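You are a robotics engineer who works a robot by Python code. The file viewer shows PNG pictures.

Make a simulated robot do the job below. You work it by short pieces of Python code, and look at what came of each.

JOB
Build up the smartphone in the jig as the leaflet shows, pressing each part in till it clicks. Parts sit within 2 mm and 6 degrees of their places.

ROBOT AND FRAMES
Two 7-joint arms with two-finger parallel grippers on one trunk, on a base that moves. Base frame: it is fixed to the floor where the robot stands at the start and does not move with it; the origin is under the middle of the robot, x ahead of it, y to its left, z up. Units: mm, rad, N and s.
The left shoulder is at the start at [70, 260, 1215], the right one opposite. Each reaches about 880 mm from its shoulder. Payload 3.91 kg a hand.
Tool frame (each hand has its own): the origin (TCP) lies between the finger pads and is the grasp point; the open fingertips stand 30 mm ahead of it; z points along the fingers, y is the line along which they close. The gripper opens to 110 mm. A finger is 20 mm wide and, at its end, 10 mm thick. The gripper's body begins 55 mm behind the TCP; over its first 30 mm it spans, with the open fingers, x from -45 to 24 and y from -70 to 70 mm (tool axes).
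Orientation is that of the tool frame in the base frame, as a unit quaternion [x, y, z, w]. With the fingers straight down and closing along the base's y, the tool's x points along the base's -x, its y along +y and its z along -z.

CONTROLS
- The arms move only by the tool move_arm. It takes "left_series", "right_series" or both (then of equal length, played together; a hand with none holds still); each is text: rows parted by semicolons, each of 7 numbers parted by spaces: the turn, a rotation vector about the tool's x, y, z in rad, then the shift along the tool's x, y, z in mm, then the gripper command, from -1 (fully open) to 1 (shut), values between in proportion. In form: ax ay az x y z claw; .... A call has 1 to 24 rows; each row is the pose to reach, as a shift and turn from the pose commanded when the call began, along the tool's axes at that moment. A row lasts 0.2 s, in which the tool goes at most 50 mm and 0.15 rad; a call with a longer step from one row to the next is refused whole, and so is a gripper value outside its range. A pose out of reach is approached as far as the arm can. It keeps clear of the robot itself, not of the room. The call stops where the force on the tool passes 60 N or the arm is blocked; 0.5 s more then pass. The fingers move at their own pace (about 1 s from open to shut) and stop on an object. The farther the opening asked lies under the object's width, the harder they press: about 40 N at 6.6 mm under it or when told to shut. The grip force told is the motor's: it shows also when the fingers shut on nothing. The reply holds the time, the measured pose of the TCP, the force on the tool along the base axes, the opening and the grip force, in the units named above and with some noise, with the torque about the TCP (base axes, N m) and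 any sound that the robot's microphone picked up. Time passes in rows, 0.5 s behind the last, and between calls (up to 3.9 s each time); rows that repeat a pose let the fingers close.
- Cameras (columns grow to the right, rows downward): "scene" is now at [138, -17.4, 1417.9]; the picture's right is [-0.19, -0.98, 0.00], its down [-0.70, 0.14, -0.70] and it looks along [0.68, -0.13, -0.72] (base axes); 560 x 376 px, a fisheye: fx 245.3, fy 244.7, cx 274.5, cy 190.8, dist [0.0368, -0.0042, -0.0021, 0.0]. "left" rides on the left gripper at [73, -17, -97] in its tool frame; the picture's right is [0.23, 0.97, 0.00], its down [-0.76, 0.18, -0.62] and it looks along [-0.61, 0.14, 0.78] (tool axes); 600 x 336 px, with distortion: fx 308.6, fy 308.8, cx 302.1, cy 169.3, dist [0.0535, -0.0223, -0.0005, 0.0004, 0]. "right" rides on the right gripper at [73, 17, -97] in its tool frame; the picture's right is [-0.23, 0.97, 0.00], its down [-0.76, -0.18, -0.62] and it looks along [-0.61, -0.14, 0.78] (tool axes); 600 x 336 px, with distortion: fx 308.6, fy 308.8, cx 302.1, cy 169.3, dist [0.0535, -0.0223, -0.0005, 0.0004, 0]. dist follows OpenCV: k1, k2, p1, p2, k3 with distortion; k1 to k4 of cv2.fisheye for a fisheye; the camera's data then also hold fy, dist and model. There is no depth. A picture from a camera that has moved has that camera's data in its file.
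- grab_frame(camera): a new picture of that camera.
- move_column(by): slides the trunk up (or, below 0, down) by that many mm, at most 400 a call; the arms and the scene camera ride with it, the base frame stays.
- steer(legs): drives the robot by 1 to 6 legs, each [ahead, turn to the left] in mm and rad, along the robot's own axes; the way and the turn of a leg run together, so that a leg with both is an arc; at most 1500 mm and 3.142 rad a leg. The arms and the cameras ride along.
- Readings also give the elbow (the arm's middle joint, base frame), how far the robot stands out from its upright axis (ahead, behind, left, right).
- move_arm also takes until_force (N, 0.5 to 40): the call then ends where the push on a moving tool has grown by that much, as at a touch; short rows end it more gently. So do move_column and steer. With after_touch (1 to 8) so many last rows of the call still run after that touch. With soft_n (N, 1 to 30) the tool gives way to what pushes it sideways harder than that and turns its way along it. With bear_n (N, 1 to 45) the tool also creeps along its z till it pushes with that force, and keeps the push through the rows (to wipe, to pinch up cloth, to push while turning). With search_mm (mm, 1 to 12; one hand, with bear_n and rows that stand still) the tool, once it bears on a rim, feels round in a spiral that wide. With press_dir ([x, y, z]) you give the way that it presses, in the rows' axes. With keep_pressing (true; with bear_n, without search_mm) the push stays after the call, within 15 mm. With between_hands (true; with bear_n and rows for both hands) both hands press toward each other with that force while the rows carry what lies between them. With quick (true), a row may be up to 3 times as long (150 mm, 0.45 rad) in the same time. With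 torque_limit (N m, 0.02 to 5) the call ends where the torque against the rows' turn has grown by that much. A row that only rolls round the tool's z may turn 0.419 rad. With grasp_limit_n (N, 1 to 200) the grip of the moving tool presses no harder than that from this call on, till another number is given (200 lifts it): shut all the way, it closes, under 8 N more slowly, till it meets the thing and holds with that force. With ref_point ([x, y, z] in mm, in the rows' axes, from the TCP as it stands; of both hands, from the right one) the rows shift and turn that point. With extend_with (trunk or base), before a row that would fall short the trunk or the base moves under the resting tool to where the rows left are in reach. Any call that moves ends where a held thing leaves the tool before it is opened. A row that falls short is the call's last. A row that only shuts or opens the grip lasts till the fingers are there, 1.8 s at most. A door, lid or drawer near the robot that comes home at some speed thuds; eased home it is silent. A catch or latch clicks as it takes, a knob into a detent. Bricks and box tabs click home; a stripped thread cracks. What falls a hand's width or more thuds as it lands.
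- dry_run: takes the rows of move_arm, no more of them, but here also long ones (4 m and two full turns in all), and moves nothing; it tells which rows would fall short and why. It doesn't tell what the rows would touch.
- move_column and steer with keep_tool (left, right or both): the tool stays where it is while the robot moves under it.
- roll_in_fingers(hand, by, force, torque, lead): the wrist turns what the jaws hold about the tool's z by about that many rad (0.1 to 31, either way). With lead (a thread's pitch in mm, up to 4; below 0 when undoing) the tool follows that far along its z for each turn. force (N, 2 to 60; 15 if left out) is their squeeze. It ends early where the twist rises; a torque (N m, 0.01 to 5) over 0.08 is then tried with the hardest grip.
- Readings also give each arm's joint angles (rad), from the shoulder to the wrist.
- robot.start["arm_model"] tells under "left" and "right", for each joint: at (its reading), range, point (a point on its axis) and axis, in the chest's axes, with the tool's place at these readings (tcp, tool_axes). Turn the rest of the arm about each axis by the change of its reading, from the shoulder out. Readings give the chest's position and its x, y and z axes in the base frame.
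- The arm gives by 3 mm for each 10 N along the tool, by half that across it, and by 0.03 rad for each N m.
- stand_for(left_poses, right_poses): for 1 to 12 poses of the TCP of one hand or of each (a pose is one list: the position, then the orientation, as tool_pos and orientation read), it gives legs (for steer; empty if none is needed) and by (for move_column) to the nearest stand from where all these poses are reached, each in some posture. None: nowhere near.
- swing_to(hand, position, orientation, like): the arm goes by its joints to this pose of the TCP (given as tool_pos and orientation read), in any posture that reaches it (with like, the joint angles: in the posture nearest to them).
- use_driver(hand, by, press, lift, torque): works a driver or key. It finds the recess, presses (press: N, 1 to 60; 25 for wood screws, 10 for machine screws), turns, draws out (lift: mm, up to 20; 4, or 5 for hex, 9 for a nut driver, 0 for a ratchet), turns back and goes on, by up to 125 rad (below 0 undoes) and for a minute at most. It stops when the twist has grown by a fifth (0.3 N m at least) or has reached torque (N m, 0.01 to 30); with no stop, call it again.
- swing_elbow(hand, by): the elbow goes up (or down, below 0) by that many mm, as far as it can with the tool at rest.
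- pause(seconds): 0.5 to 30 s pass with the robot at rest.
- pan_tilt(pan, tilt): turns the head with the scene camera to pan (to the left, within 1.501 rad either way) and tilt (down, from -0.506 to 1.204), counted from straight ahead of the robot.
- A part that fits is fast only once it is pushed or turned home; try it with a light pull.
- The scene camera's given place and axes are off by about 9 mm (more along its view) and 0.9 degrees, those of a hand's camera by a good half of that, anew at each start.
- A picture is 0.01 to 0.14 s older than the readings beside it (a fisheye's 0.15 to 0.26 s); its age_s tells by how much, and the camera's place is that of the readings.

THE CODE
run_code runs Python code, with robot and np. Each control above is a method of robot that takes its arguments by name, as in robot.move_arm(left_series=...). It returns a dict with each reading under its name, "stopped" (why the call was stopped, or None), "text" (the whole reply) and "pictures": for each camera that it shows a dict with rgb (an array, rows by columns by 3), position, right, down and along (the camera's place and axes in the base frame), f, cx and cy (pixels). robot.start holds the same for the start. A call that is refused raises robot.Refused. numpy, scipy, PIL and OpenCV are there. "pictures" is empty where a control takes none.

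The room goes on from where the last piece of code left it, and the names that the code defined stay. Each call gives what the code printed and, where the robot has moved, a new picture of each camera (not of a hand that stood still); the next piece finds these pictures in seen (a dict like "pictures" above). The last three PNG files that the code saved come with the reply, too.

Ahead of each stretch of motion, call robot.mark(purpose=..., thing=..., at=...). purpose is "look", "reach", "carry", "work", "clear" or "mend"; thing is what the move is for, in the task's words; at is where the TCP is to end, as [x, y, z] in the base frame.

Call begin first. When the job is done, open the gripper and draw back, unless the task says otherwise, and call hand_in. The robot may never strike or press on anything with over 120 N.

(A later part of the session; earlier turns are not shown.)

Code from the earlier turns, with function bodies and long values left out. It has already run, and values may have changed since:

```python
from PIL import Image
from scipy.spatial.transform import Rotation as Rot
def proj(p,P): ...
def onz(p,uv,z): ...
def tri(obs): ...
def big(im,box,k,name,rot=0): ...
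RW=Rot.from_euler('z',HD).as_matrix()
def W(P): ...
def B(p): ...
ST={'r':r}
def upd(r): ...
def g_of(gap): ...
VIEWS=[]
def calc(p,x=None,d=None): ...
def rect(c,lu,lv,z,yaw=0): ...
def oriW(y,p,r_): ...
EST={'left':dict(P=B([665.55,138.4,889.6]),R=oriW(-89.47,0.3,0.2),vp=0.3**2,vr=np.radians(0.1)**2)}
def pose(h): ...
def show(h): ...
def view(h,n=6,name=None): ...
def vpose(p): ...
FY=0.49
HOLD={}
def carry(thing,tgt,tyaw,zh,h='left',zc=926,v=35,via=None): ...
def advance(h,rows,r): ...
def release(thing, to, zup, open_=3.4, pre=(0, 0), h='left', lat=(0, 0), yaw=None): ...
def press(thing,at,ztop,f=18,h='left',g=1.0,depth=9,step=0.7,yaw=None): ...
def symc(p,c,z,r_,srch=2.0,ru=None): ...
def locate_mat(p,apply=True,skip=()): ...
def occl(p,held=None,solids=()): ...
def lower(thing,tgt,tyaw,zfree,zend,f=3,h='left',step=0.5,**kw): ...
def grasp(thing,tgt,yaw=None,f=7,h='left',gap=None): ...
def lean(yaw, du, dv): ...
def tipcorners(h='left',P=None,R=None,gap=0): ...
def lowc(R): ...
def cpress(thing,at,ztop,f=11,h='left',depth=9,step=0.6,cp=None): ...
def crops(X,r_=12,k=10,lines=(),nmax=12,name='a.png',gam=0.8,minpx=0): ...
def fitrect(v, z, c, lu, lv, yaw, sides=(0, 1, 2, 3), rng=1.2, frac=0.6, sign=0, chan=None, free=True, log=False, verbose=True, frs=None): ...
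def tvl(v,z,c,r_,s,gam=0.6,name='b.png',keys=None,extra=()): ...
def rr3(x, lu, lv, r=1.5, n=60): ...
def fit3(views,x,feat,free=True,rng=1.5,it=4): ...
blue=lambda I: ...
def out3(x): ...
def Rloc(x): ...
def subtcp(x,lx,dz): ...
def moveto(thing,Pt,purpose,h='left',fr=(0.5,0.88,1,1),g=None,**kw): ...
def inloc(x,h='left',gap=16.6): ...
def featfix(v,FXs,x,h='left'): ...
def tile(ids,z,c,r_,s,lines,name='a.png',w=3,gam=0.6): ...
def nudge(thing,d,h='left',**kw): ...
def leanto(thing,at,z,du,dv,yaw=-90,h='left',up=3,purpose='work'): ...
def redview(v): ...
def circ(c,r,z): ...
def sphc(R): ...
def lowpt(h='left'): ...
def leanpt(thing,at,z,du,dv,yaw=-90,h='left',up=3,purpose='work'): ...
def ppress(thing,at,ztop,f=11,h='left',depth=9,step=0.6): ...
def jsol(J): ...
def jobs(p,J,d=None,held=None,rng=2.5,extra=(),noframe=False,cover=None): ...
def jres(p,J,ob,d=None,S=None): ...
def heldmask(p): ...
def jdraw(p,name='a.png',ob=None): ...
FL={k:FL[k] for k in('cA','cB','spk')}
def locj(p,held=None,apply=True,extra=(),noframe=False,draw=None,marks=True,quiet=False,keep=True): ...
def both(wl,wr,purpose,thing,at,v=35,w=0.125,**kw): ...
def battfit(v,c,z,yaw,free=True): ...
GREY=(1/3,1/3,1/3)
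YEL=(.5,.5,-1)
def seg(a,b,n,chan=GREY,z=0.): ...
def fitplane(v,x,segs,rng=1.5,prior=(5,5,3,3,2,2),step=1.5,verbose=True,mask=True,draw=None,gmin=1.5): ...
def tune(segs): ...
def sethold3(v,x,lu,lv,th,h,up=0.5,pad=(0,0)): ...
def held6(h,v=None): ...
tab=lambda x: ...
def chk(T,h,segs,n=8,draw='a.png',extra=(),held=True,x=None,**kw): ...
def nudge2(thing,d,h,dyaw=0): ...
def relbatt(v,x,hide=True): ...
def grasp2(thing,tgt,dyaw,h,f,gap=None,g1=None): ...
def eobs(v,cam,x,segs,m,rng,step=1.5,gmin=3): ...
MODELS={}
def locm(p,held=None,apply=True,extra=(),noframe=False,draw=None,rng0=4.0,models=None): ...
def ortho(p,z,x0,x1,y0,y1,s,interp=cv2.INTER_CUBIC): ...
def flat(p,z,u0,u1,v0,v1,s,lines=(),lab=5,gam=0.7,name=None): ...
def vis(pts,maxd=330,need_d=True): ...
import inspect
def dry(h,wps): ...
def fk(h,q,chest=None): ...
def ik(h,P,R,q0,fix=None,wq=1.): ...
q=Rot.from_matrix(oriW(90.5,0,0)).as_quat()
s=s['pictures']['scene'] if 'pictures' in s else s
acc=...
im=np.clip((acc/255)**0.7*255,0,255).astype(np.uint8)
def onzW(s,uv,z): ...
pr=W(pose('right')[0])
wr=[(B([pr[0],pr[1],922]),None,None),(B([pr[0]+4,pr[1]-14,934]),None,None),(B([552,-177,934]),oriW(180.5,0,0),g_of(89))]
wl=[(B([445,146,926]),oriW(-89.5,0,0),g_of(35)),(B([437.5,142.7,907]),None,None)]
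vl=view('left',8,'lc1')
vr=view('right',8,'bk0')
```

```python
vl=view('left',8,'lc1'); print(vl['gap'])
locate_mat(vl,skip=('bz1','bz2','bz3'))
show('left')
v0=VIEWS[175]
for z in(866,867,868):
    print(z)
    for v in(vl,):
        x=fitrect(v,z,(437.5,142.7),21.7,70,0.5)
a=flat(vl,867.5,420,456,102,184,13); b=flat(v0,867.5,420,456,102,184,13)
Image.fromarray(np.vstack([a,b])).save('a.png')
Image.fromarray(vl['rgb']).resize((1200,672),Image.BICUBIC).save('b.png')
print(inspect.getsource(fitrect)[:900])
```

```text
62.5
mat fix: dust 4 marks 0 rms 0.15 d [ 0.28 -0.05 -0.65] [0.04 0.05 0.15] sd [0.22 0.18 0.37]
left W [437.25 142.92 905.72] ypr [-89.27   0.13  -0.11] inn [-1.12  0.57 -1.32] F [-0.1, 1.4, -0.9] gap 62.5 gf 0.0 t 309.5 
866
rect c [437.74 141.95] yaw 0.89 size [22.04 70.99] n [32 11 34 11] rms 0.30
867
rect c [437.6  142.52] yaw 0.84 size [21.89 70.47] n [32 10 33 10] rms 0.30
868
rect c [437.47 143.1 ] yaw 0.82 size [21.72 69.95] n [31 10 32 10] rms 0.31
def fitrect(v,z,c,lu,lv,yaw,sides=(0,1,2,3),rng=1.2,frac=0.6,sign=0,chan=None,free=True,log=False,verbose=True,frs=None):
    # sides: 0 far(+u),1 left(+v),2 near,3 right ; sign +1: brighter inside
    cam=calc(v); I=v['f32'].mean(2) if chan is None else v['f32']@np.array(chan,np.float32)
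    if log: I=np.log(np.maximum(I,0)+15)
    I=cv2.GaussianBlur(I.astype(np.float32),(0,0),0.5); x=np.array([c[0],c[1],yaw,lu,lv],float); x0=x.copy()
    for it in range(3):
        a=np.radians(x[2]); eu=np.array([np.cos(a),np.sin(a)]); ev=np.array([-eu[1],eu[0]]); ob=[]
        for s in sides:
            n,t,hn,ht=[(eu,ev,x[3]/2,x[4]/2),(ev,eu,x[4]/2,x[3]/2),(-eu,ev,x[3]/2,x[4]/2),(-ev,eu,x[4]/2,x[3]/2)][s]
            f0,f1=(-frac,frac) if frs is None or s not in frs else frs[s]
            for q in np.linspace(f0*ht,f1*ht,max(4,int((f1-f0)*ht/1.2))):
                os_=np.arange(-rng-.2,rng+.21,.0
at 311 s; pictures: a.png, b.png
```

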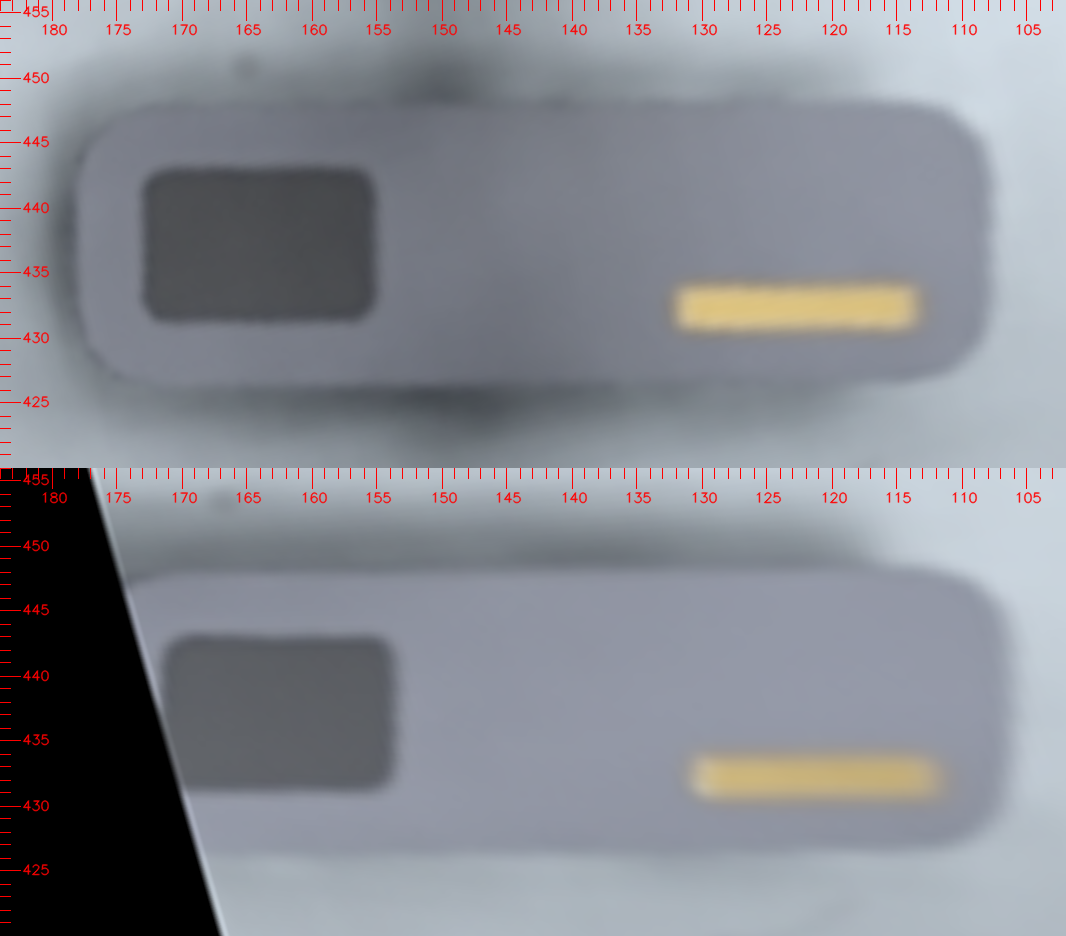

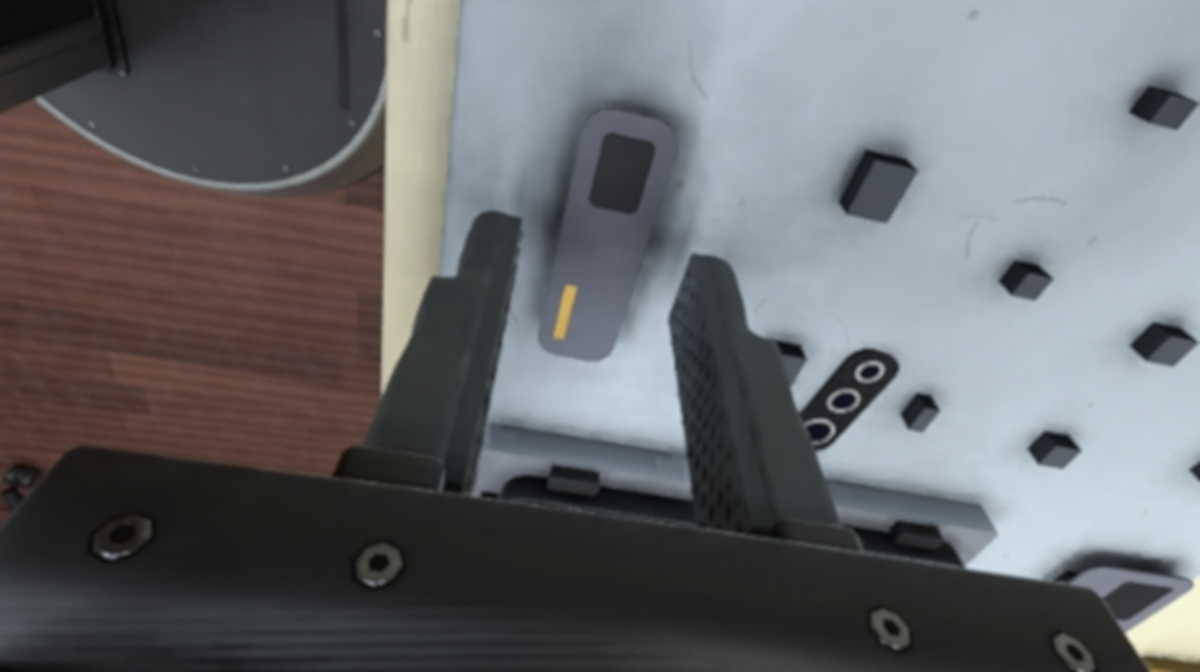

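```python
cands=[]
for i,v in enumerate(VIEWS):
    uv=proj(calc(v),[[437,164,868],[432.4,122.5,868]]); m=occl(v,None)
    ok=[(5<a<595 and 5<b<330 and not m[int(b),int(a)]) for a,b in uv]
    if any(ok): cands.append(i); print(i,v['hand'],ok,calc(v)['position'].round(0),'d' in v)
```

```text
4 right [True, True] [ 502. -248. 1038.] True
9 left [True, np.False_] [ 543.  114. 1008.] True
10 right [True, True] [ 502. -248. 1038.] False
11 left [True, np.False_] [ 543.  114. 1008.] True
12 left [True, np.False_] [ 541.  114. 1004.] True
13 left [True, np.False_] [ 542.  114. 1003.] True
18 left [True, np.False_] [ 551.  113. 1013.] True
19 left [True, np.False_] [ 551.  113. 1013.] True
23 right [True, True] [ 502. -248. 1038.] False
28 left [False, True] [452. 288. 998.] True
29 left [True, False] [453. 288. 987.] True
31 left [np.False_, True] [ 551.   79. 1007.] True
38 right [True, True] [ 502. -248. 1038.] False
40 right [True, True] [ 502. -248. 1038.] False
46 right [True, True] [ 502. -248. 1038.] False
60 left [True, np.False_] [ 558.  123. 1007.] True
61 left [np.False_, True] [ 529.  187. 1001.] True
62 left [np.False_, True] [531. 187. 995.] True
64 right [True, True] [ 502. -248. 1038.] False
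71 right [True, True] [ 502. -248. 1038.] False
72 left [np.False_, True] [577. 111. 994.] True
73 right [True, True] [ 502. -248. 1038.] False
75 right [True, True] [ 502. -248. 1038.] False
76 left [np.False_, True] [ 582.  321. 1003.] True
79 right [True, True] [ 502. -248. 1038.] False
84 left [True, True] [ 478.  253. 1004.] True
85 left [True, True] [479. 251. 994.] True
100 right [True, True] [ 502. -248. 1038.] False
101 left [True, True] [ 530.  283. 1002.] True
102 left [True, True] [529. 282. 996.] True
103 left [True, np.False_] [ 417.   70. 1012.] True
104 right [True, True] [ 502. -248. 1038.] False
110 right [True, True] [ 502. -248. 1038.] False
113 right [True, True] [ 502. -248. 1038.] False
115 right [True, True] [ 502. -248. 1038.] False
117 right [True, True] [ 502. -248. 1038.] False
119 right [True, True] [ 502. -248. 1038.] False
121 right [True, True] [ 502. -248. 1038.] False
123 right [True, True] [ 502. -248. 1038.] False
125 right [True, True] [ 502. -248. 1038.] False
127 right [True, True] [ 502. -248. 1038.] False
129 right [True, True] [ 502. -248. 1038.] False
130 left [True, True] [ 529.  243. 1001.] True
131 left [True, True] [530. 241. 994.] True
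132 left [True, True] [531. 241. 994.] True
134 right [True, True] [ 502. -248. 1038.] False
136 left [True, np.False_] [ 426.   75. 1007.] True
137 left [True, np.False_] [ 428.   74. 1007.] True
139 right [True, True] [ 502. -248. 1038.] False
141 right [True, True] [ 502. -248. 1038.] False
143 right [True, True] [ 502. -248. 1038.] False
144 right [True, True] [ 502. -248. 1038.] False
148 left [True, True] [465. 272. 998.] True
150 left [True, True] [464. 272. 999.] True
163 right [True, True] [ 575.   -7. 1009.] True
165 left [True, True] [464. 272. 999.] True
167 right [True, True] [ 562.   -9. 1012.] True
168 left [True, True] [464. 272. 999.] True
169 right [True, True] [ 558.   -6. 1004.] True
170 right [True, True] [ 558.   -6. 1003.] True
171 right [True, True] [ 558.   -6. 1003.] True
172 right [True, True] [ 558.   -6. 1003.] True
173 right [True, True] [ 558.   -7. 1009.] True
174 right [True, True] [ 558.   -7. 1002.] True
175 left [True, True] [464. 272. 999.] True
176 left [True, True] [465. 272. 998.] False
177 right [True, True] [ 558.   -7. 1002.] False
178 left [True, True] [465. 272. 998.] False
179 right [True, True] [ 558.   -7. 1002.] False
180 left [True, True] [ 419.  221. 1003.] False
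182 left [True, True] [ 420.  220. 1002.] True
at 311 s; pictures: none, as the robot has not moved
```

```python
for nm,c,rv,ru in[('black',(437.2,164.2),10.5,7.5),('gold',(432.4,122.8),11,3)]:
    ob=[]
    for i in(9,12,84,85,101,102,103,130,131,136,137,163,167,173,175,182):
        v=VIEWS[i]; o=symc(v,c,868,rv,srch=2.4,ru=ru)
        if o is not None and o[1]<0.15: ob.append((calc(v),o[2])); print(nm,i,o[0].round(2),round(o[1],3))
    X,res=tri(ob); print(nm,X,res)
```

```text
black 84 [437.12 163.75] 0.01
black 85 [437.18 163.77] 0.011
black 101 [437.01 163.8 ] 0.012
black 102 [437.   163.76] 0.011
black 130 [436.98 163.69] 0.01
black 131 [436.96 163.67] 0.013
black 163 [438.26 163.72] 0.008
black 167 [437.34 164.44] 0.012
black 173 [436.65 164.66] 0.012
black 175 [437.32 163.22] 0.127
black 182 [437.19 164.13] 0.072
black [437.35 164.01 868.32] [array([ 0.3, -0. ]), array([0.2, 0. ]), array([0.3, 0.2]), array([0.3, 0.1]), array([ 0.3, -0.2]), array([ 0.3, -0.2]), array([0.2, 1.3]), array([0.3, 0.2]), array([-0.1, -0.5]), array([-0.1, -1. ]), array([0.3, 0.6])]
gold 84 [432.42 122.91] 0.034
gold 85 [432.44 122.87] 0.054
gold 101 [432.43 123.04] 0.074
gold 102 [432.41 122.94] 0.064
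gold 130 [432.45 122.79] 0.029
gold 131 [432.43 122.86] 0.046
gold 175 [432.37 121.92] 0.075
gold 182 [432.29 123.  ] 0.031
gold [432.41 122.83 868.03] [array([-0. ,  0.1]), array([-0.1,  0.1]), array([-0. ,  0.3]), array([-0. ,  0.2]), array([-0.1, -0. ]), array([-0.1,  0.1]), array([ 0., -1.]), array([0.2, 0.3])]
at 311 s; pictures: none, as the robot has not moved
```

```python
vl['gap']=35.; ST['left_finger_gap']=35.
xo=fitrect(vl,868.0,(437.5,143.1),21.7,70,0.7,frac=0.7)
xb=fitrect(vl,868.1,(437.2,164.1),12,17.7,0.7,sign=-1,frac=0.65)
xg=fitrect(vl,868.1,(432.3,123.0),3.3,18.5,0.7,sign=1,frac=0.8,chan=(1,0.3,-1))
yaw0=0.7
def toloc(c,c0,yaw):
    a=np.radians(yaw); d=np.array(c[:2])-c0[:2]; return np.array([d[0]*np.cos(a)+d[1]*np.sin(a),-d[0]*np.sin(a)+d[1]*np.cos(a)])
def rsegs(c,lu,lv,dark_in,chan=GREY,cr=1.5,z=0.1,sides=(0,1,2,3)):
    s=-1 if dark_in else 1; a,b=lu/2,lv/2; c=np.array(c,float); cu=min(cr,a*.6); cv_=min(cr,b*.6)
    L=[seg(c+(a,-b+cv_),c+(a,b-cv_),(s,0),chan,z),seg(c+(-a+cu,b),c+(a-cu,b),(0,s),chan,z),seg(c+(-a,-b+cv_),c+(-a,b-cv_),(-s,0),chan,z),seg(c+(-a+cu,-b),c+(a-cu,-b),(0,-s),chan,z)]
    return [L[i] for i in sides]
print(toloc(xb,xo,yaw0),toloc(xg,xo,yaw0),YEL,GREY)
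LCS=rsegs(toloc(xb,xo,yaw0),xb[3],xb[4],True,cr=2.2)+rsegs(toloc(xg,xo,yaw0),xg[3],xg[4],False,YEL,cr=1.0)
x=fitplane(vl,[xo[0],xo[1],868,yaw0,0,0],LCS,prior=(5,5,.3,3,.3,.3),draw='a.png')
r=grasp('lower cover',[xo[0],xo[1],896.6],yaw=-89.3,f=8,h='left')
vl2=view('left',8,'lc2'); locate_mat(vl2,skip=('bz1','bz2','bz3')); show('left')
x=fitplane(vl2,[xo[0],xo[1],868,yaw0,0,0],LCS,prior=(5,5,2,3,2,2),draw='b.png')
```

```text
rect c [437.44 143.11] yaw 0.44 size [21.79 69.94] n [37 10 37 12] rms 0.34
rect c [437.08 164.3 ] yaw 0.30 size [11.91 17.91] n [9 6 9 6] rms 0.03
rect c [432.28 123.14] yaw 0.37 size [ 3.06 18.03] n [12  4 12  4] rms 0.03
[-0.1  21.18] [ -5.4  -19.91] (0.5, 0.5, -1) (0.3333333333333333, 0.3333333333333333, 0.3333333333333333)
plane [437.45 143.09 867.97   0.7    0.01  -0.06] n 58 rms 0.04
left W [437.35 143.15 896.91] ypr [-89.3    0.16  -0.17] inn [-0.25  0.1   0.85] F [0.3, -1.0, 0.0] gap 20.7 gf 10.1 t 313.7 
mat fix: dust 4 marks 0 rms 0.14 d [-0.12  0.17  0.09] [0.04 0.03 0.06] sd [0.2  0.15 0.33]
left W [437.23 143.33 897.  ] ypr [-89.24   0.2   -0.19] inn [-0.25  0.1   0.85] F [0.3, -1.0, 0.0] gap 20.7 gf 10.1 t 313.7 
plane [437.38 142.93 867.58   0.95   0.49  -0.18] n 41 rms 0.04
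at 314 s; pictures: scene, left, a.png, b.png
```

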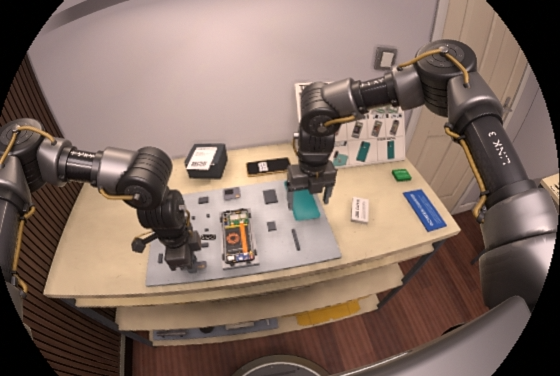

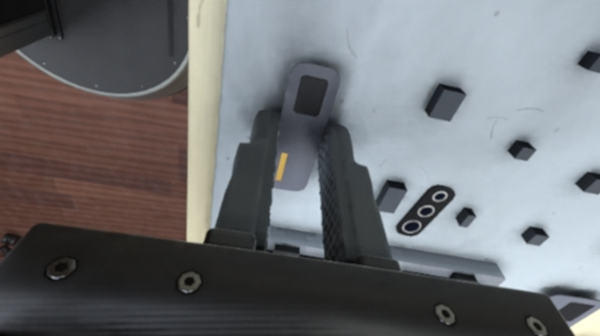

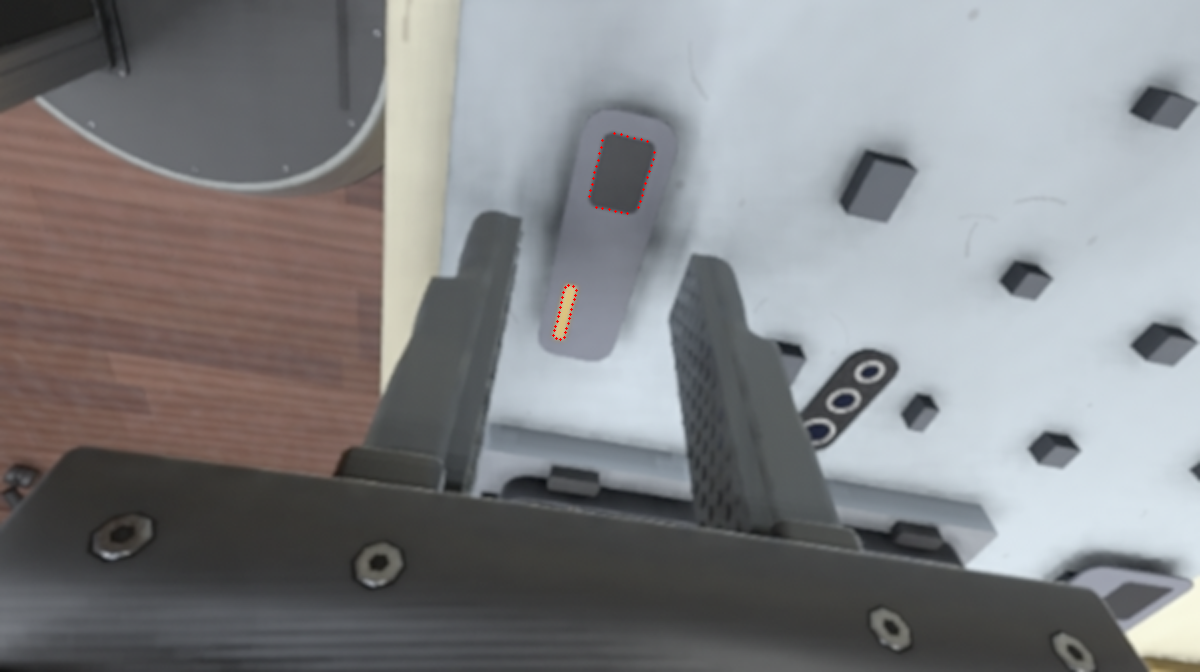

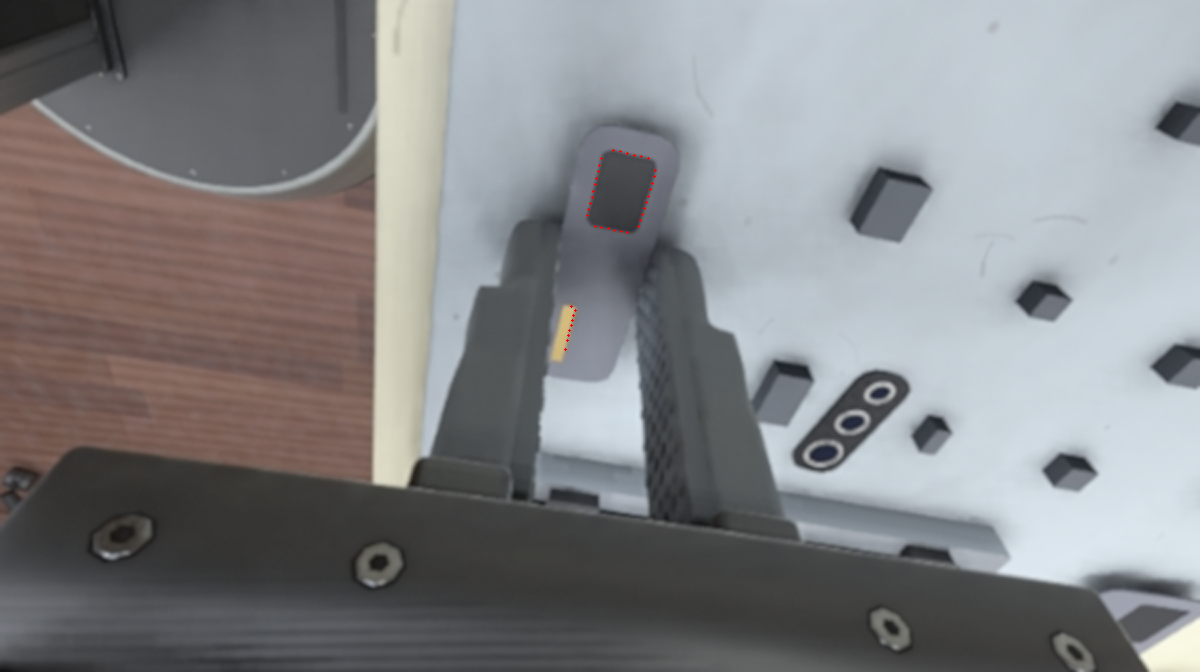

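```python
c0=np.array([437.21,143.15]); print(toloc(xb,c0,0.35),toloc(xg,c0,0.35))
LCS=rsegs((0,21.13),xb[3],xb[4],True,cr=2.2)+rsegs(toloc(xg,c0,0.35),xg[3],xg[4],False,YEL,cr=1.0)
x=fitplane(vl2,[c0[0],c0[1],868,0.4,0,0],LCS,prior=(5,5,.6,3,1,1),mask=False)
sethold3(vl2,x,22,70,1.0,'left')
def fl2w(a,b): 
    t=np.radians(FY); return np.array([508.39+a*np.cos(t)-b*np.sin(t),23.46+a*np.sin(t)+b*np.cos(t)])
T_LC=fl2w(-68.5,0); print(T_LC, FL.keys(), MODELS.keys())
r=carry('lower cover',T_LC,FY,916,'left')
v=view('left',8); locm(v,HOLD['left']['box'],draw='a.png'); show('left')
x=fitplane(v,held6('left'),LCS,prior=(5,5,1,3,2,2),mask=False,draw='b.png'); print('err',x[:2]-T_LC,x[3]-FY,held6('left'))
```

```text
[-0.   21.15] [ -5.05 -19.98]
plane [437.16 142.93 867.57   0.62   0.28  -0.47] n 58 rms 0.04
in hand [-0.49  0.03 29.43] rel yaw 89.86
[439.89  22.87] dict_keys(['cA', 'spk', 'lB', 'lC', 'mot', 'red', 'ear']) dict_keys(['batt', 'coil'])
left W [440.6   23.58 915.54] ypr [-89.37  -0.1    0.04] inn [ 1.19  0.34 -0.73] F [0.3, -0.6, 0.5] gap 20.7 gf 9.8 t 315.4 
fix: jig 76 edges 106 marks 0 rms 0.49 d [-0.3  -0.72 -0.51] [-0.45 -0.43  0.17] sd [0.09 0.15 0.26]
left W [440.3   22.86 915.04] ypr [-89.2   -0.56   0.47] inn [ 1.19  0.34 -0.73] F [0.3, -0.6, 0.5] gap 20.7 gf 9.8 t 315.4 
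plane [440.6   22.02 885.46   0.64  -0.16  -1.27] n 58 rms 0.04
err [ 0.71 -0.86] 0.1486919039348571 [440.58  22.09 885.61   0.66  -0.39  -1.23]
at 315 s; pictures: scene, left, a.png, b.png
```

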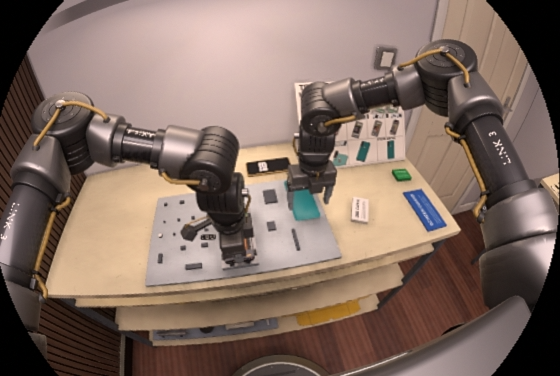

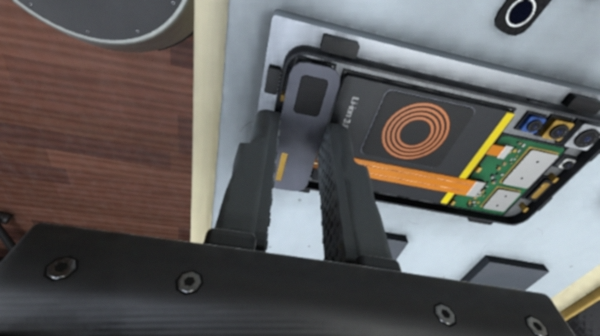

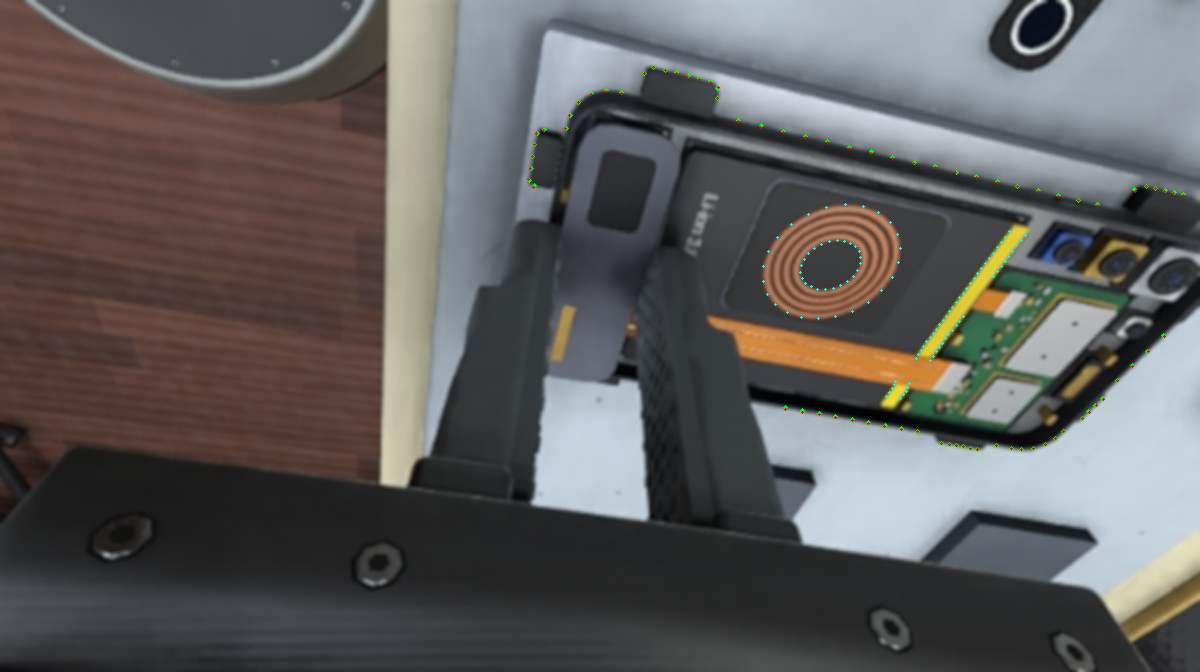

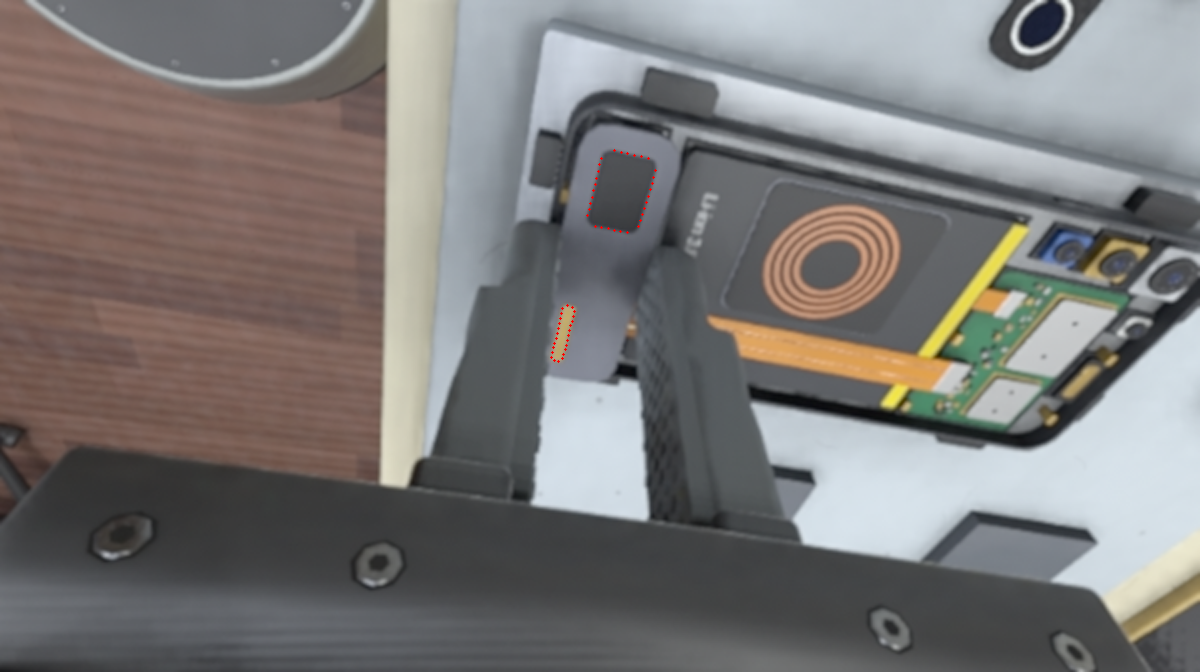

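```python
dm=v['d'].copy()
print(FL)
for nm,fn in[('locj',lambda:locj(v,HOLD['left']['box'],apply=False)),('coil',lambda:locm(v,HOLD['left']['box'],apply=False,models={'coil':MODELS['coil']})),('batt',lambda:locm(v,HOLD['left']['box'],apply=False,models={'batt':MODELS['batt']}))]:
    fn(); print(nm,held6('left',v))
locj(v,HOLD['left']['box'],apply=False)
for k,(c,rv,ru) in FL.items():
    o=symc(v,c[:2],c[2],rv,srch=1.5,ru=ru); print(k,None if o is None else (o[0]-c[:2],round(o[1],3)))
x=held6('left',v)
a=flat(v,881.5,418,470,-22,70,12,lines=[rect(T_LC,22,70,881.5,FY),rect([508.39,23.46],164.08,74.64,881.5,FY)],name='a.png')
```

```text
{'cA': (array([547.6 ,   7.44, 877.65]), 5.5, 2.9), 'spk': (array([439.57,  43.79, 879.93]), 9.0, 7.0), 'lB': (array([563.36,  51.1 , 881.  ]), 4.2, 4.2), 'lC': (array([550.34,  50.9 , 880.2 ]), 3.3, 3.3), 'mot': (array([445.1,  -7.4, 879. ]), 3.2, 3.2), 'red': (array([434.52,  -6.9 , 879.9 ]), 2.4, 3.6), 'ear': (array([584.75,  13.95, 878.6 ]), 5.5, 2.2)}
jig fix n 76 marks 0 rms 0.20 d [-0.28 -0.75  0.94] [-0.03 -0.05  0.11] sd [0.09 0.09 0.25]
locj [440.4   22.27 887.06   0.59  -0.01  -0.8 ]
fix: jig 76 edges 47 marks 0 rms 0.57 d [-0.34 -0.72 -0.17] [-0.27 -0.41  0.18] sd [0.09 0.15 0.25]
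coil [440.53  22.18 885.94   0.67  -0.37  -1.04]
fix: jig 76 edges 58 marks 0 rms 0.20 d [-0.49 -0.92 -0.17] [-0.3  -0.37  0.19] sd [0.1  0.14 0.27]
batt [440.36  21.96 885.95   0.67  -0.33  -1.08]
jig fix n 76 marks 0 rms 0.20 d [-0.28 -0.75  0.94] [-0.03 -0.05  0.11] sd [0.09 0.09 0.25]
cA (array([ 1.91, -1.9 ]), np.float64(0.694))
spk (array([ 1.69, -3.42]), np.float64(0.804))
lB (array([-0.89,  0.03]), np.float64(0.508))
lC (array([1.8 , 0.03]), np.float64(0.424))
mot (array([ 2.08, -7.54]), np.float64(0.046))
red None
ear (array([-0.25, -0.02]), np.float64(0.158))
at 315 s; pictures: a.png
```

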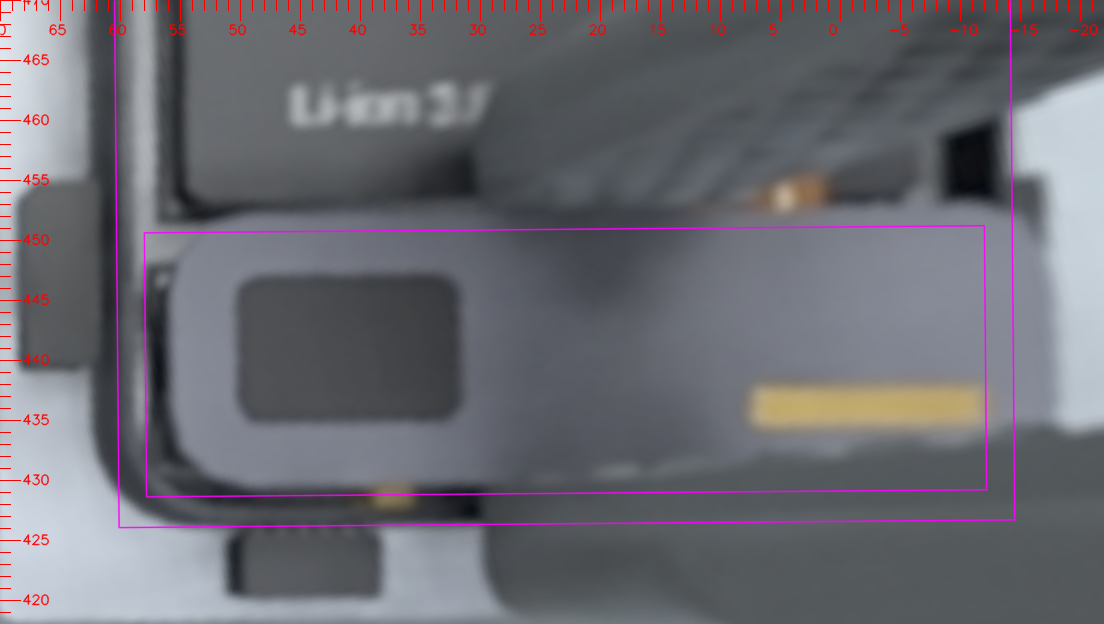

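```python
P,R=vpose(v); EST['left']['P']=P+RW@np.array([0.05,-0.05,-0.3]); EST['left']['R']=R; show('left')
r=lower('lower cover',T_LC,FY,883.3,879.5,f=2.5,h='left')
v=view('left',8); locj(v,HOLD['left']['box'],draw='a.png',marks=False); show('left')
x=fitplane(v,held6('left'),LCS,prior=(5,5,1,3,2,2),mask=False); print('err',x[:2]-T_LC,x[3]-FY,held6('left'))
a=flat(v,881.8,418,470,-22,70,12,lines=[rect(T_LC,22,70,881.5,FY),rect([508.39,23.46],164.08,74.64,881.5,FY)],name='b.png')
```

```text
left W [440.37  22.78 916.19] ypr [-89.27  -0.14   0.09] inn [ 1.19  0.34 -0.73] F [0.3, -0.6, 0.5] gap 20.7 gf 9.8 t 315.4 
left W [439.73  23.62 911.68] ypr [-89.28  -0.15   0.09] inn [-0.43  1.01  0.01] F [0.5, 0.4, 1.3] gap 20.7 gf 10.4 t 317.4 STOP stopped in row 7 (left hand): the force on the tool changed 
jig fix n 69 marks 0 rms 0.15 d [-0.45 -0.47  0.62] [-0.03 -0.01  0.01] sd [0.08 0.09 0.23]
left W [439.28  23.15 912.3 ] ypr [-89.27  -0.18   0.1 ] inn [-0.43  1.01  0.01] F [0.5, 0.4, 1.3] gap 20.7 gf 10.4 t 317.4 STOP stopped in row 7 (left hand): the force on the tool changed 
plane [439.4   22.47 882.72   0.59  -0.52  -0.94] n 58 rms 0.04
err [-0.49 -0.41] 0.10051946288412483 [439.37  22.57 882.87   0.59  -0.02  -0.84]
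at 317 s; pictures: scene, left, a.png, b.png
```

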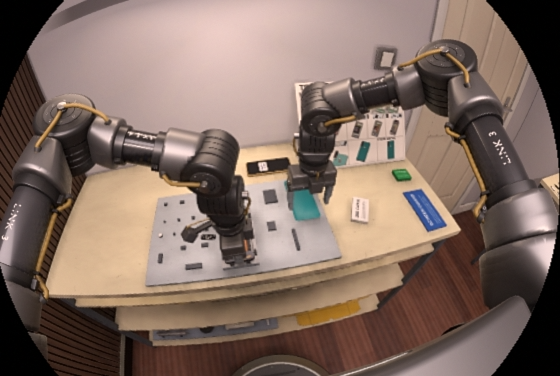

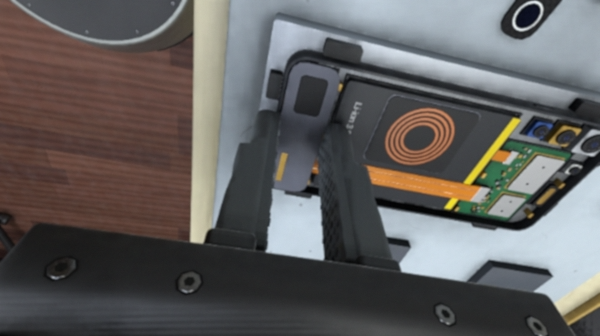

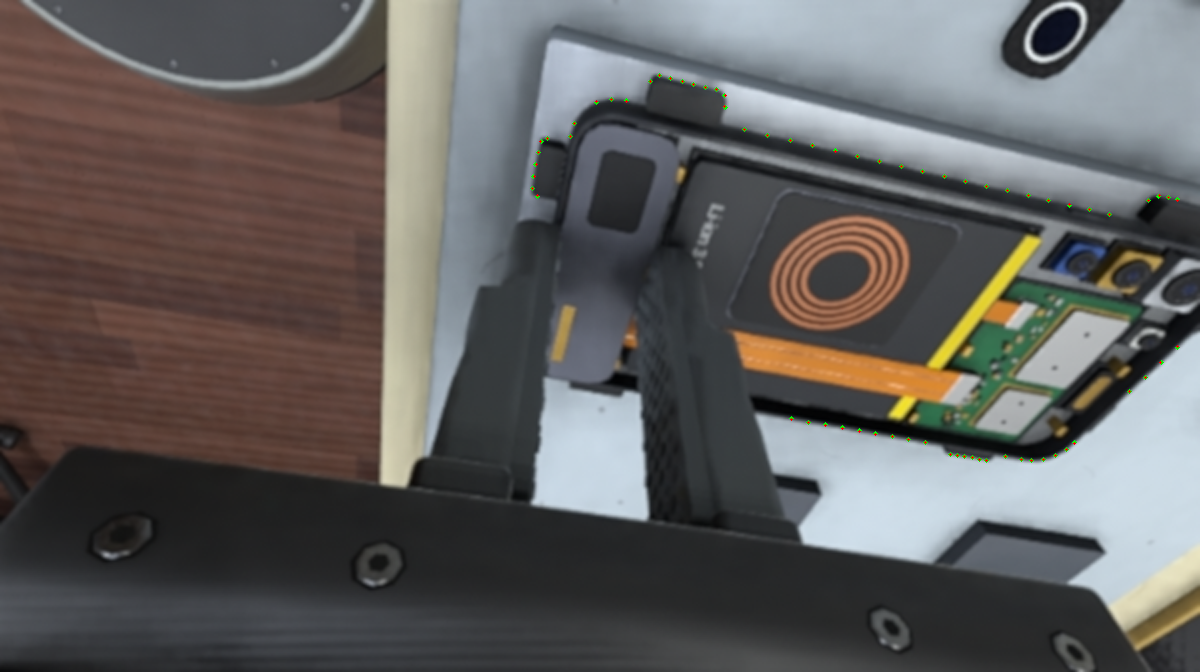

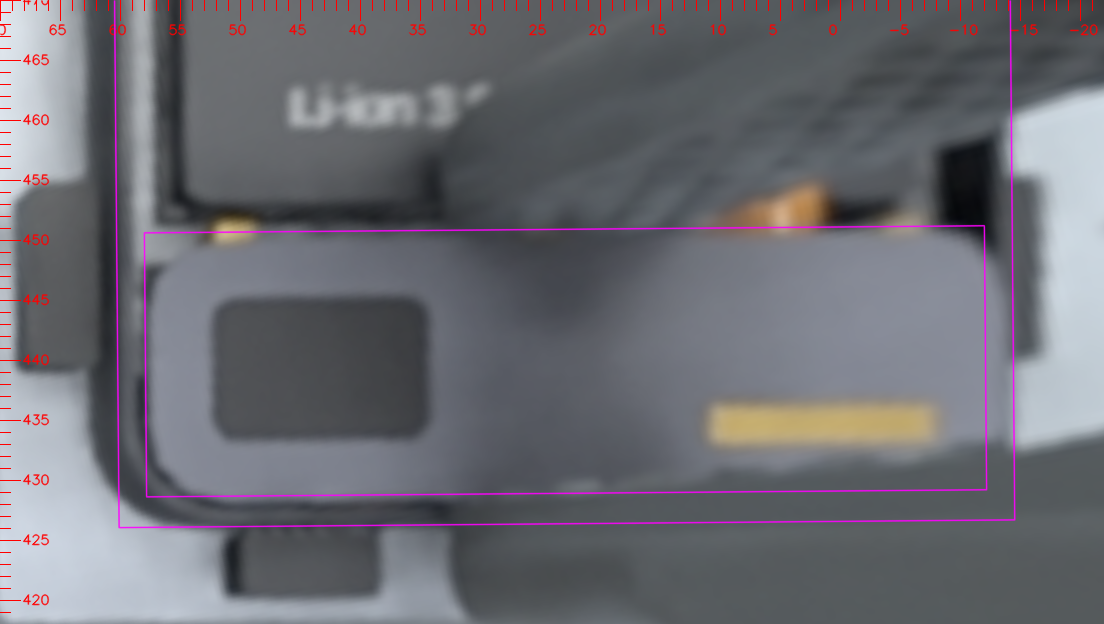

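```python
r=release('lower cover',T_LC,887.5,open_=3.5,pre=(0.4,0.35),h='left')
v=view('left',8); HOLDlc=HOLD['left']
LCsolid=np.array([[*fl2w(-68.5+a,b),z] for a in(-11.5,11.5) for b in(-35.5,35.5) for z in(881,883)])
locj(v,None,draw='a.png',marks=False); show('left')
x=fitplane(v,[*T_LC,882,FY,0,0],LCS,prior=(5,5,1,3,2,2),mask=True); print('err',x[:2]-T_LC,x[3]-FY)
a=flat(v,x[2],418,470,-22,70,12,lines=[rect(T_LC,22,70,881.5,FY),rect([508.39,23.46],164.08,74.64,881.5,FY)],name='b.png')
```

```text
left W [439.94  23.01 917.26] ypr [-89.29  -0.19   0.1 ] inn [ 0.25  0.71 -1.29] F [-0.3, -0.6, -0.3] gap 23.9 gf 0.1 t 319.1 
jig fix n 82 marks 0 rms 0.18 d [-0.13 -0.22 -0.1 ] [ 0.01 -0.1   0.05] sd [0.08 0.08 0.2 ]
left W [439.81  22.79 917.16] ypr [-89.24  -0.18   0.2 ] inn [ 0.25  0.71 -1.29] F [-0.3, -0.6, -0.3] gap 23.9 gf 0.1 t 319.1 
plane [440.    22.25 882.62   0.63   0.33   0.1 ] n 50 rms 0.03
err [ 0.11 -0.62] 0.14204190684284368
at 319 s; pictures: scene, left, a.png, b.png
```

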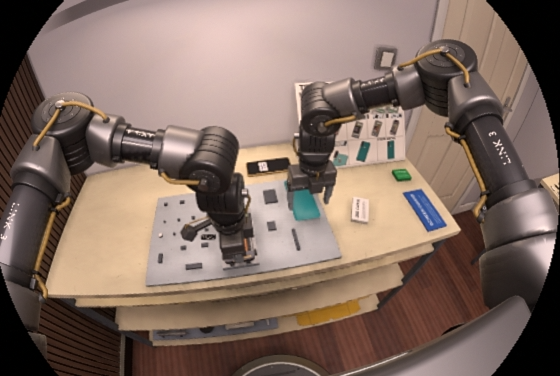

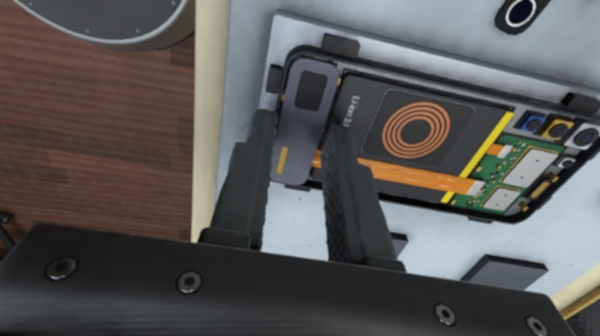

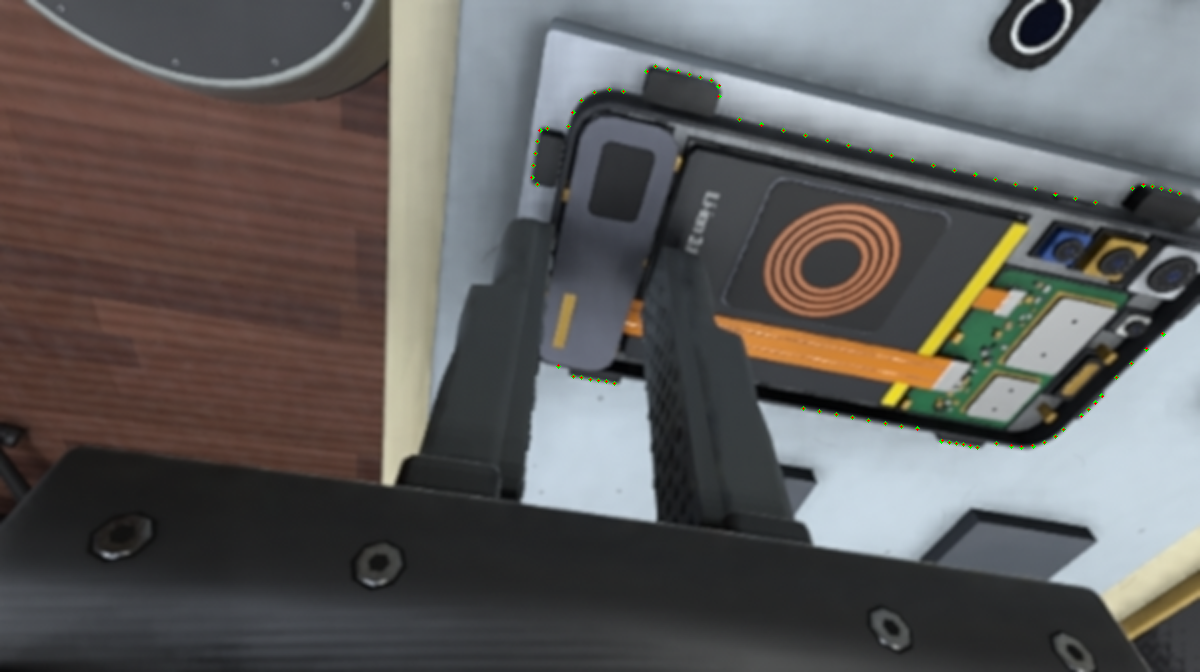

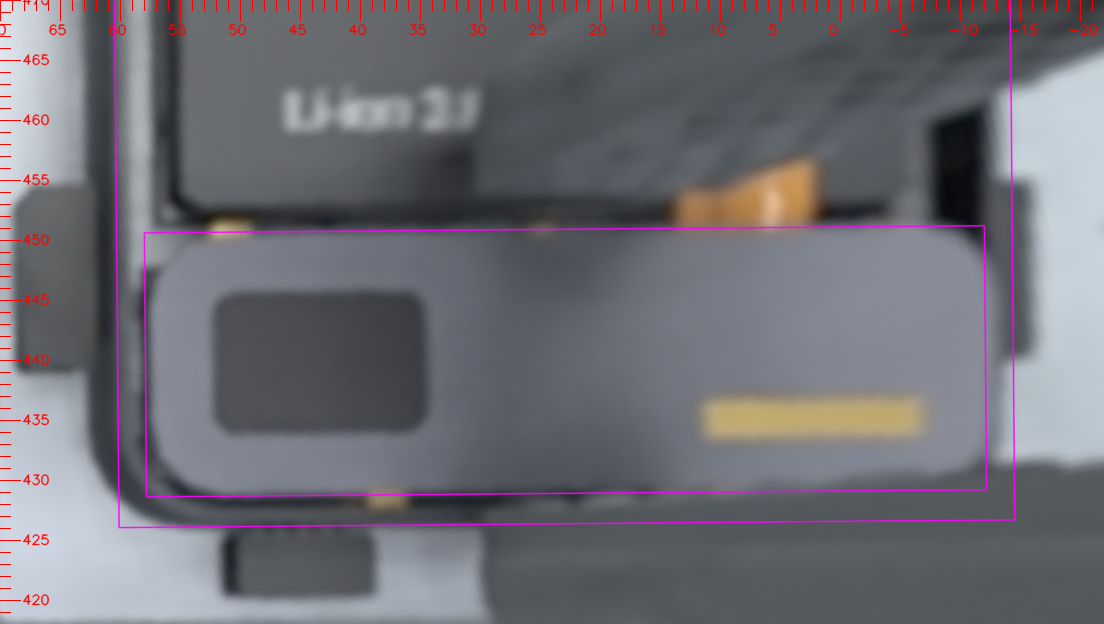

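```python
r=press('lower cover',(440.3,23.0),882.6,f=15,h='left')
print(r.get('heard'))
v=view('left',8); locj(v,None,draw='a.png',marks=False); show('left')
x=fitplane(v,[*T_LC,881.6,FY,0,0],LCS,prior=(5,5,1,3,2,2),mask=True); print('err',x[:2]-T_LC,x[3]-FY)
a=flat(v,x[2],418,470,-22,70,12,lines=[rect(T_LC,22,70,881.5,FY),rect([508.39,23.46],164.08,74.64,881.5,FY)],name='b.png')
```

```text
>> heard: snap
left W [440.3   23.23 910.6 ] ypr [-89.24  -0.18   0.2 ] inn [0.02 1.08 1.61] F [1.0, -0.1, 1.0] gap 0.0 gf 10.1 t 324.2 STOP stopped in row 17 (left hand): the force on the tool changed
snap
jig fix n 81 marks 0 rms 0.16 d [ 0.04 -0.47  1.24] [-0.01 -0.01 -0.03] sd [0.07 0.08 0.2 ]
left W [440.35  22.76 911.84] ypr [-89.27  -0.2    0.21] inn [0.02 1.08 1.61] F [1.0, -0.1, 1.0] gap 0.0 gf 10.1 t 324.2 STOP stopped in row 17 (left hand): the force on the tool changed
plane [439.84  22.55 881.53   0.35  -0.18  -0.06] n 26 rms 0.03
err [-0.05 -0.33] -0.14021064212861029
at 324 s; pictures: scene, left, a.png, b.png
```

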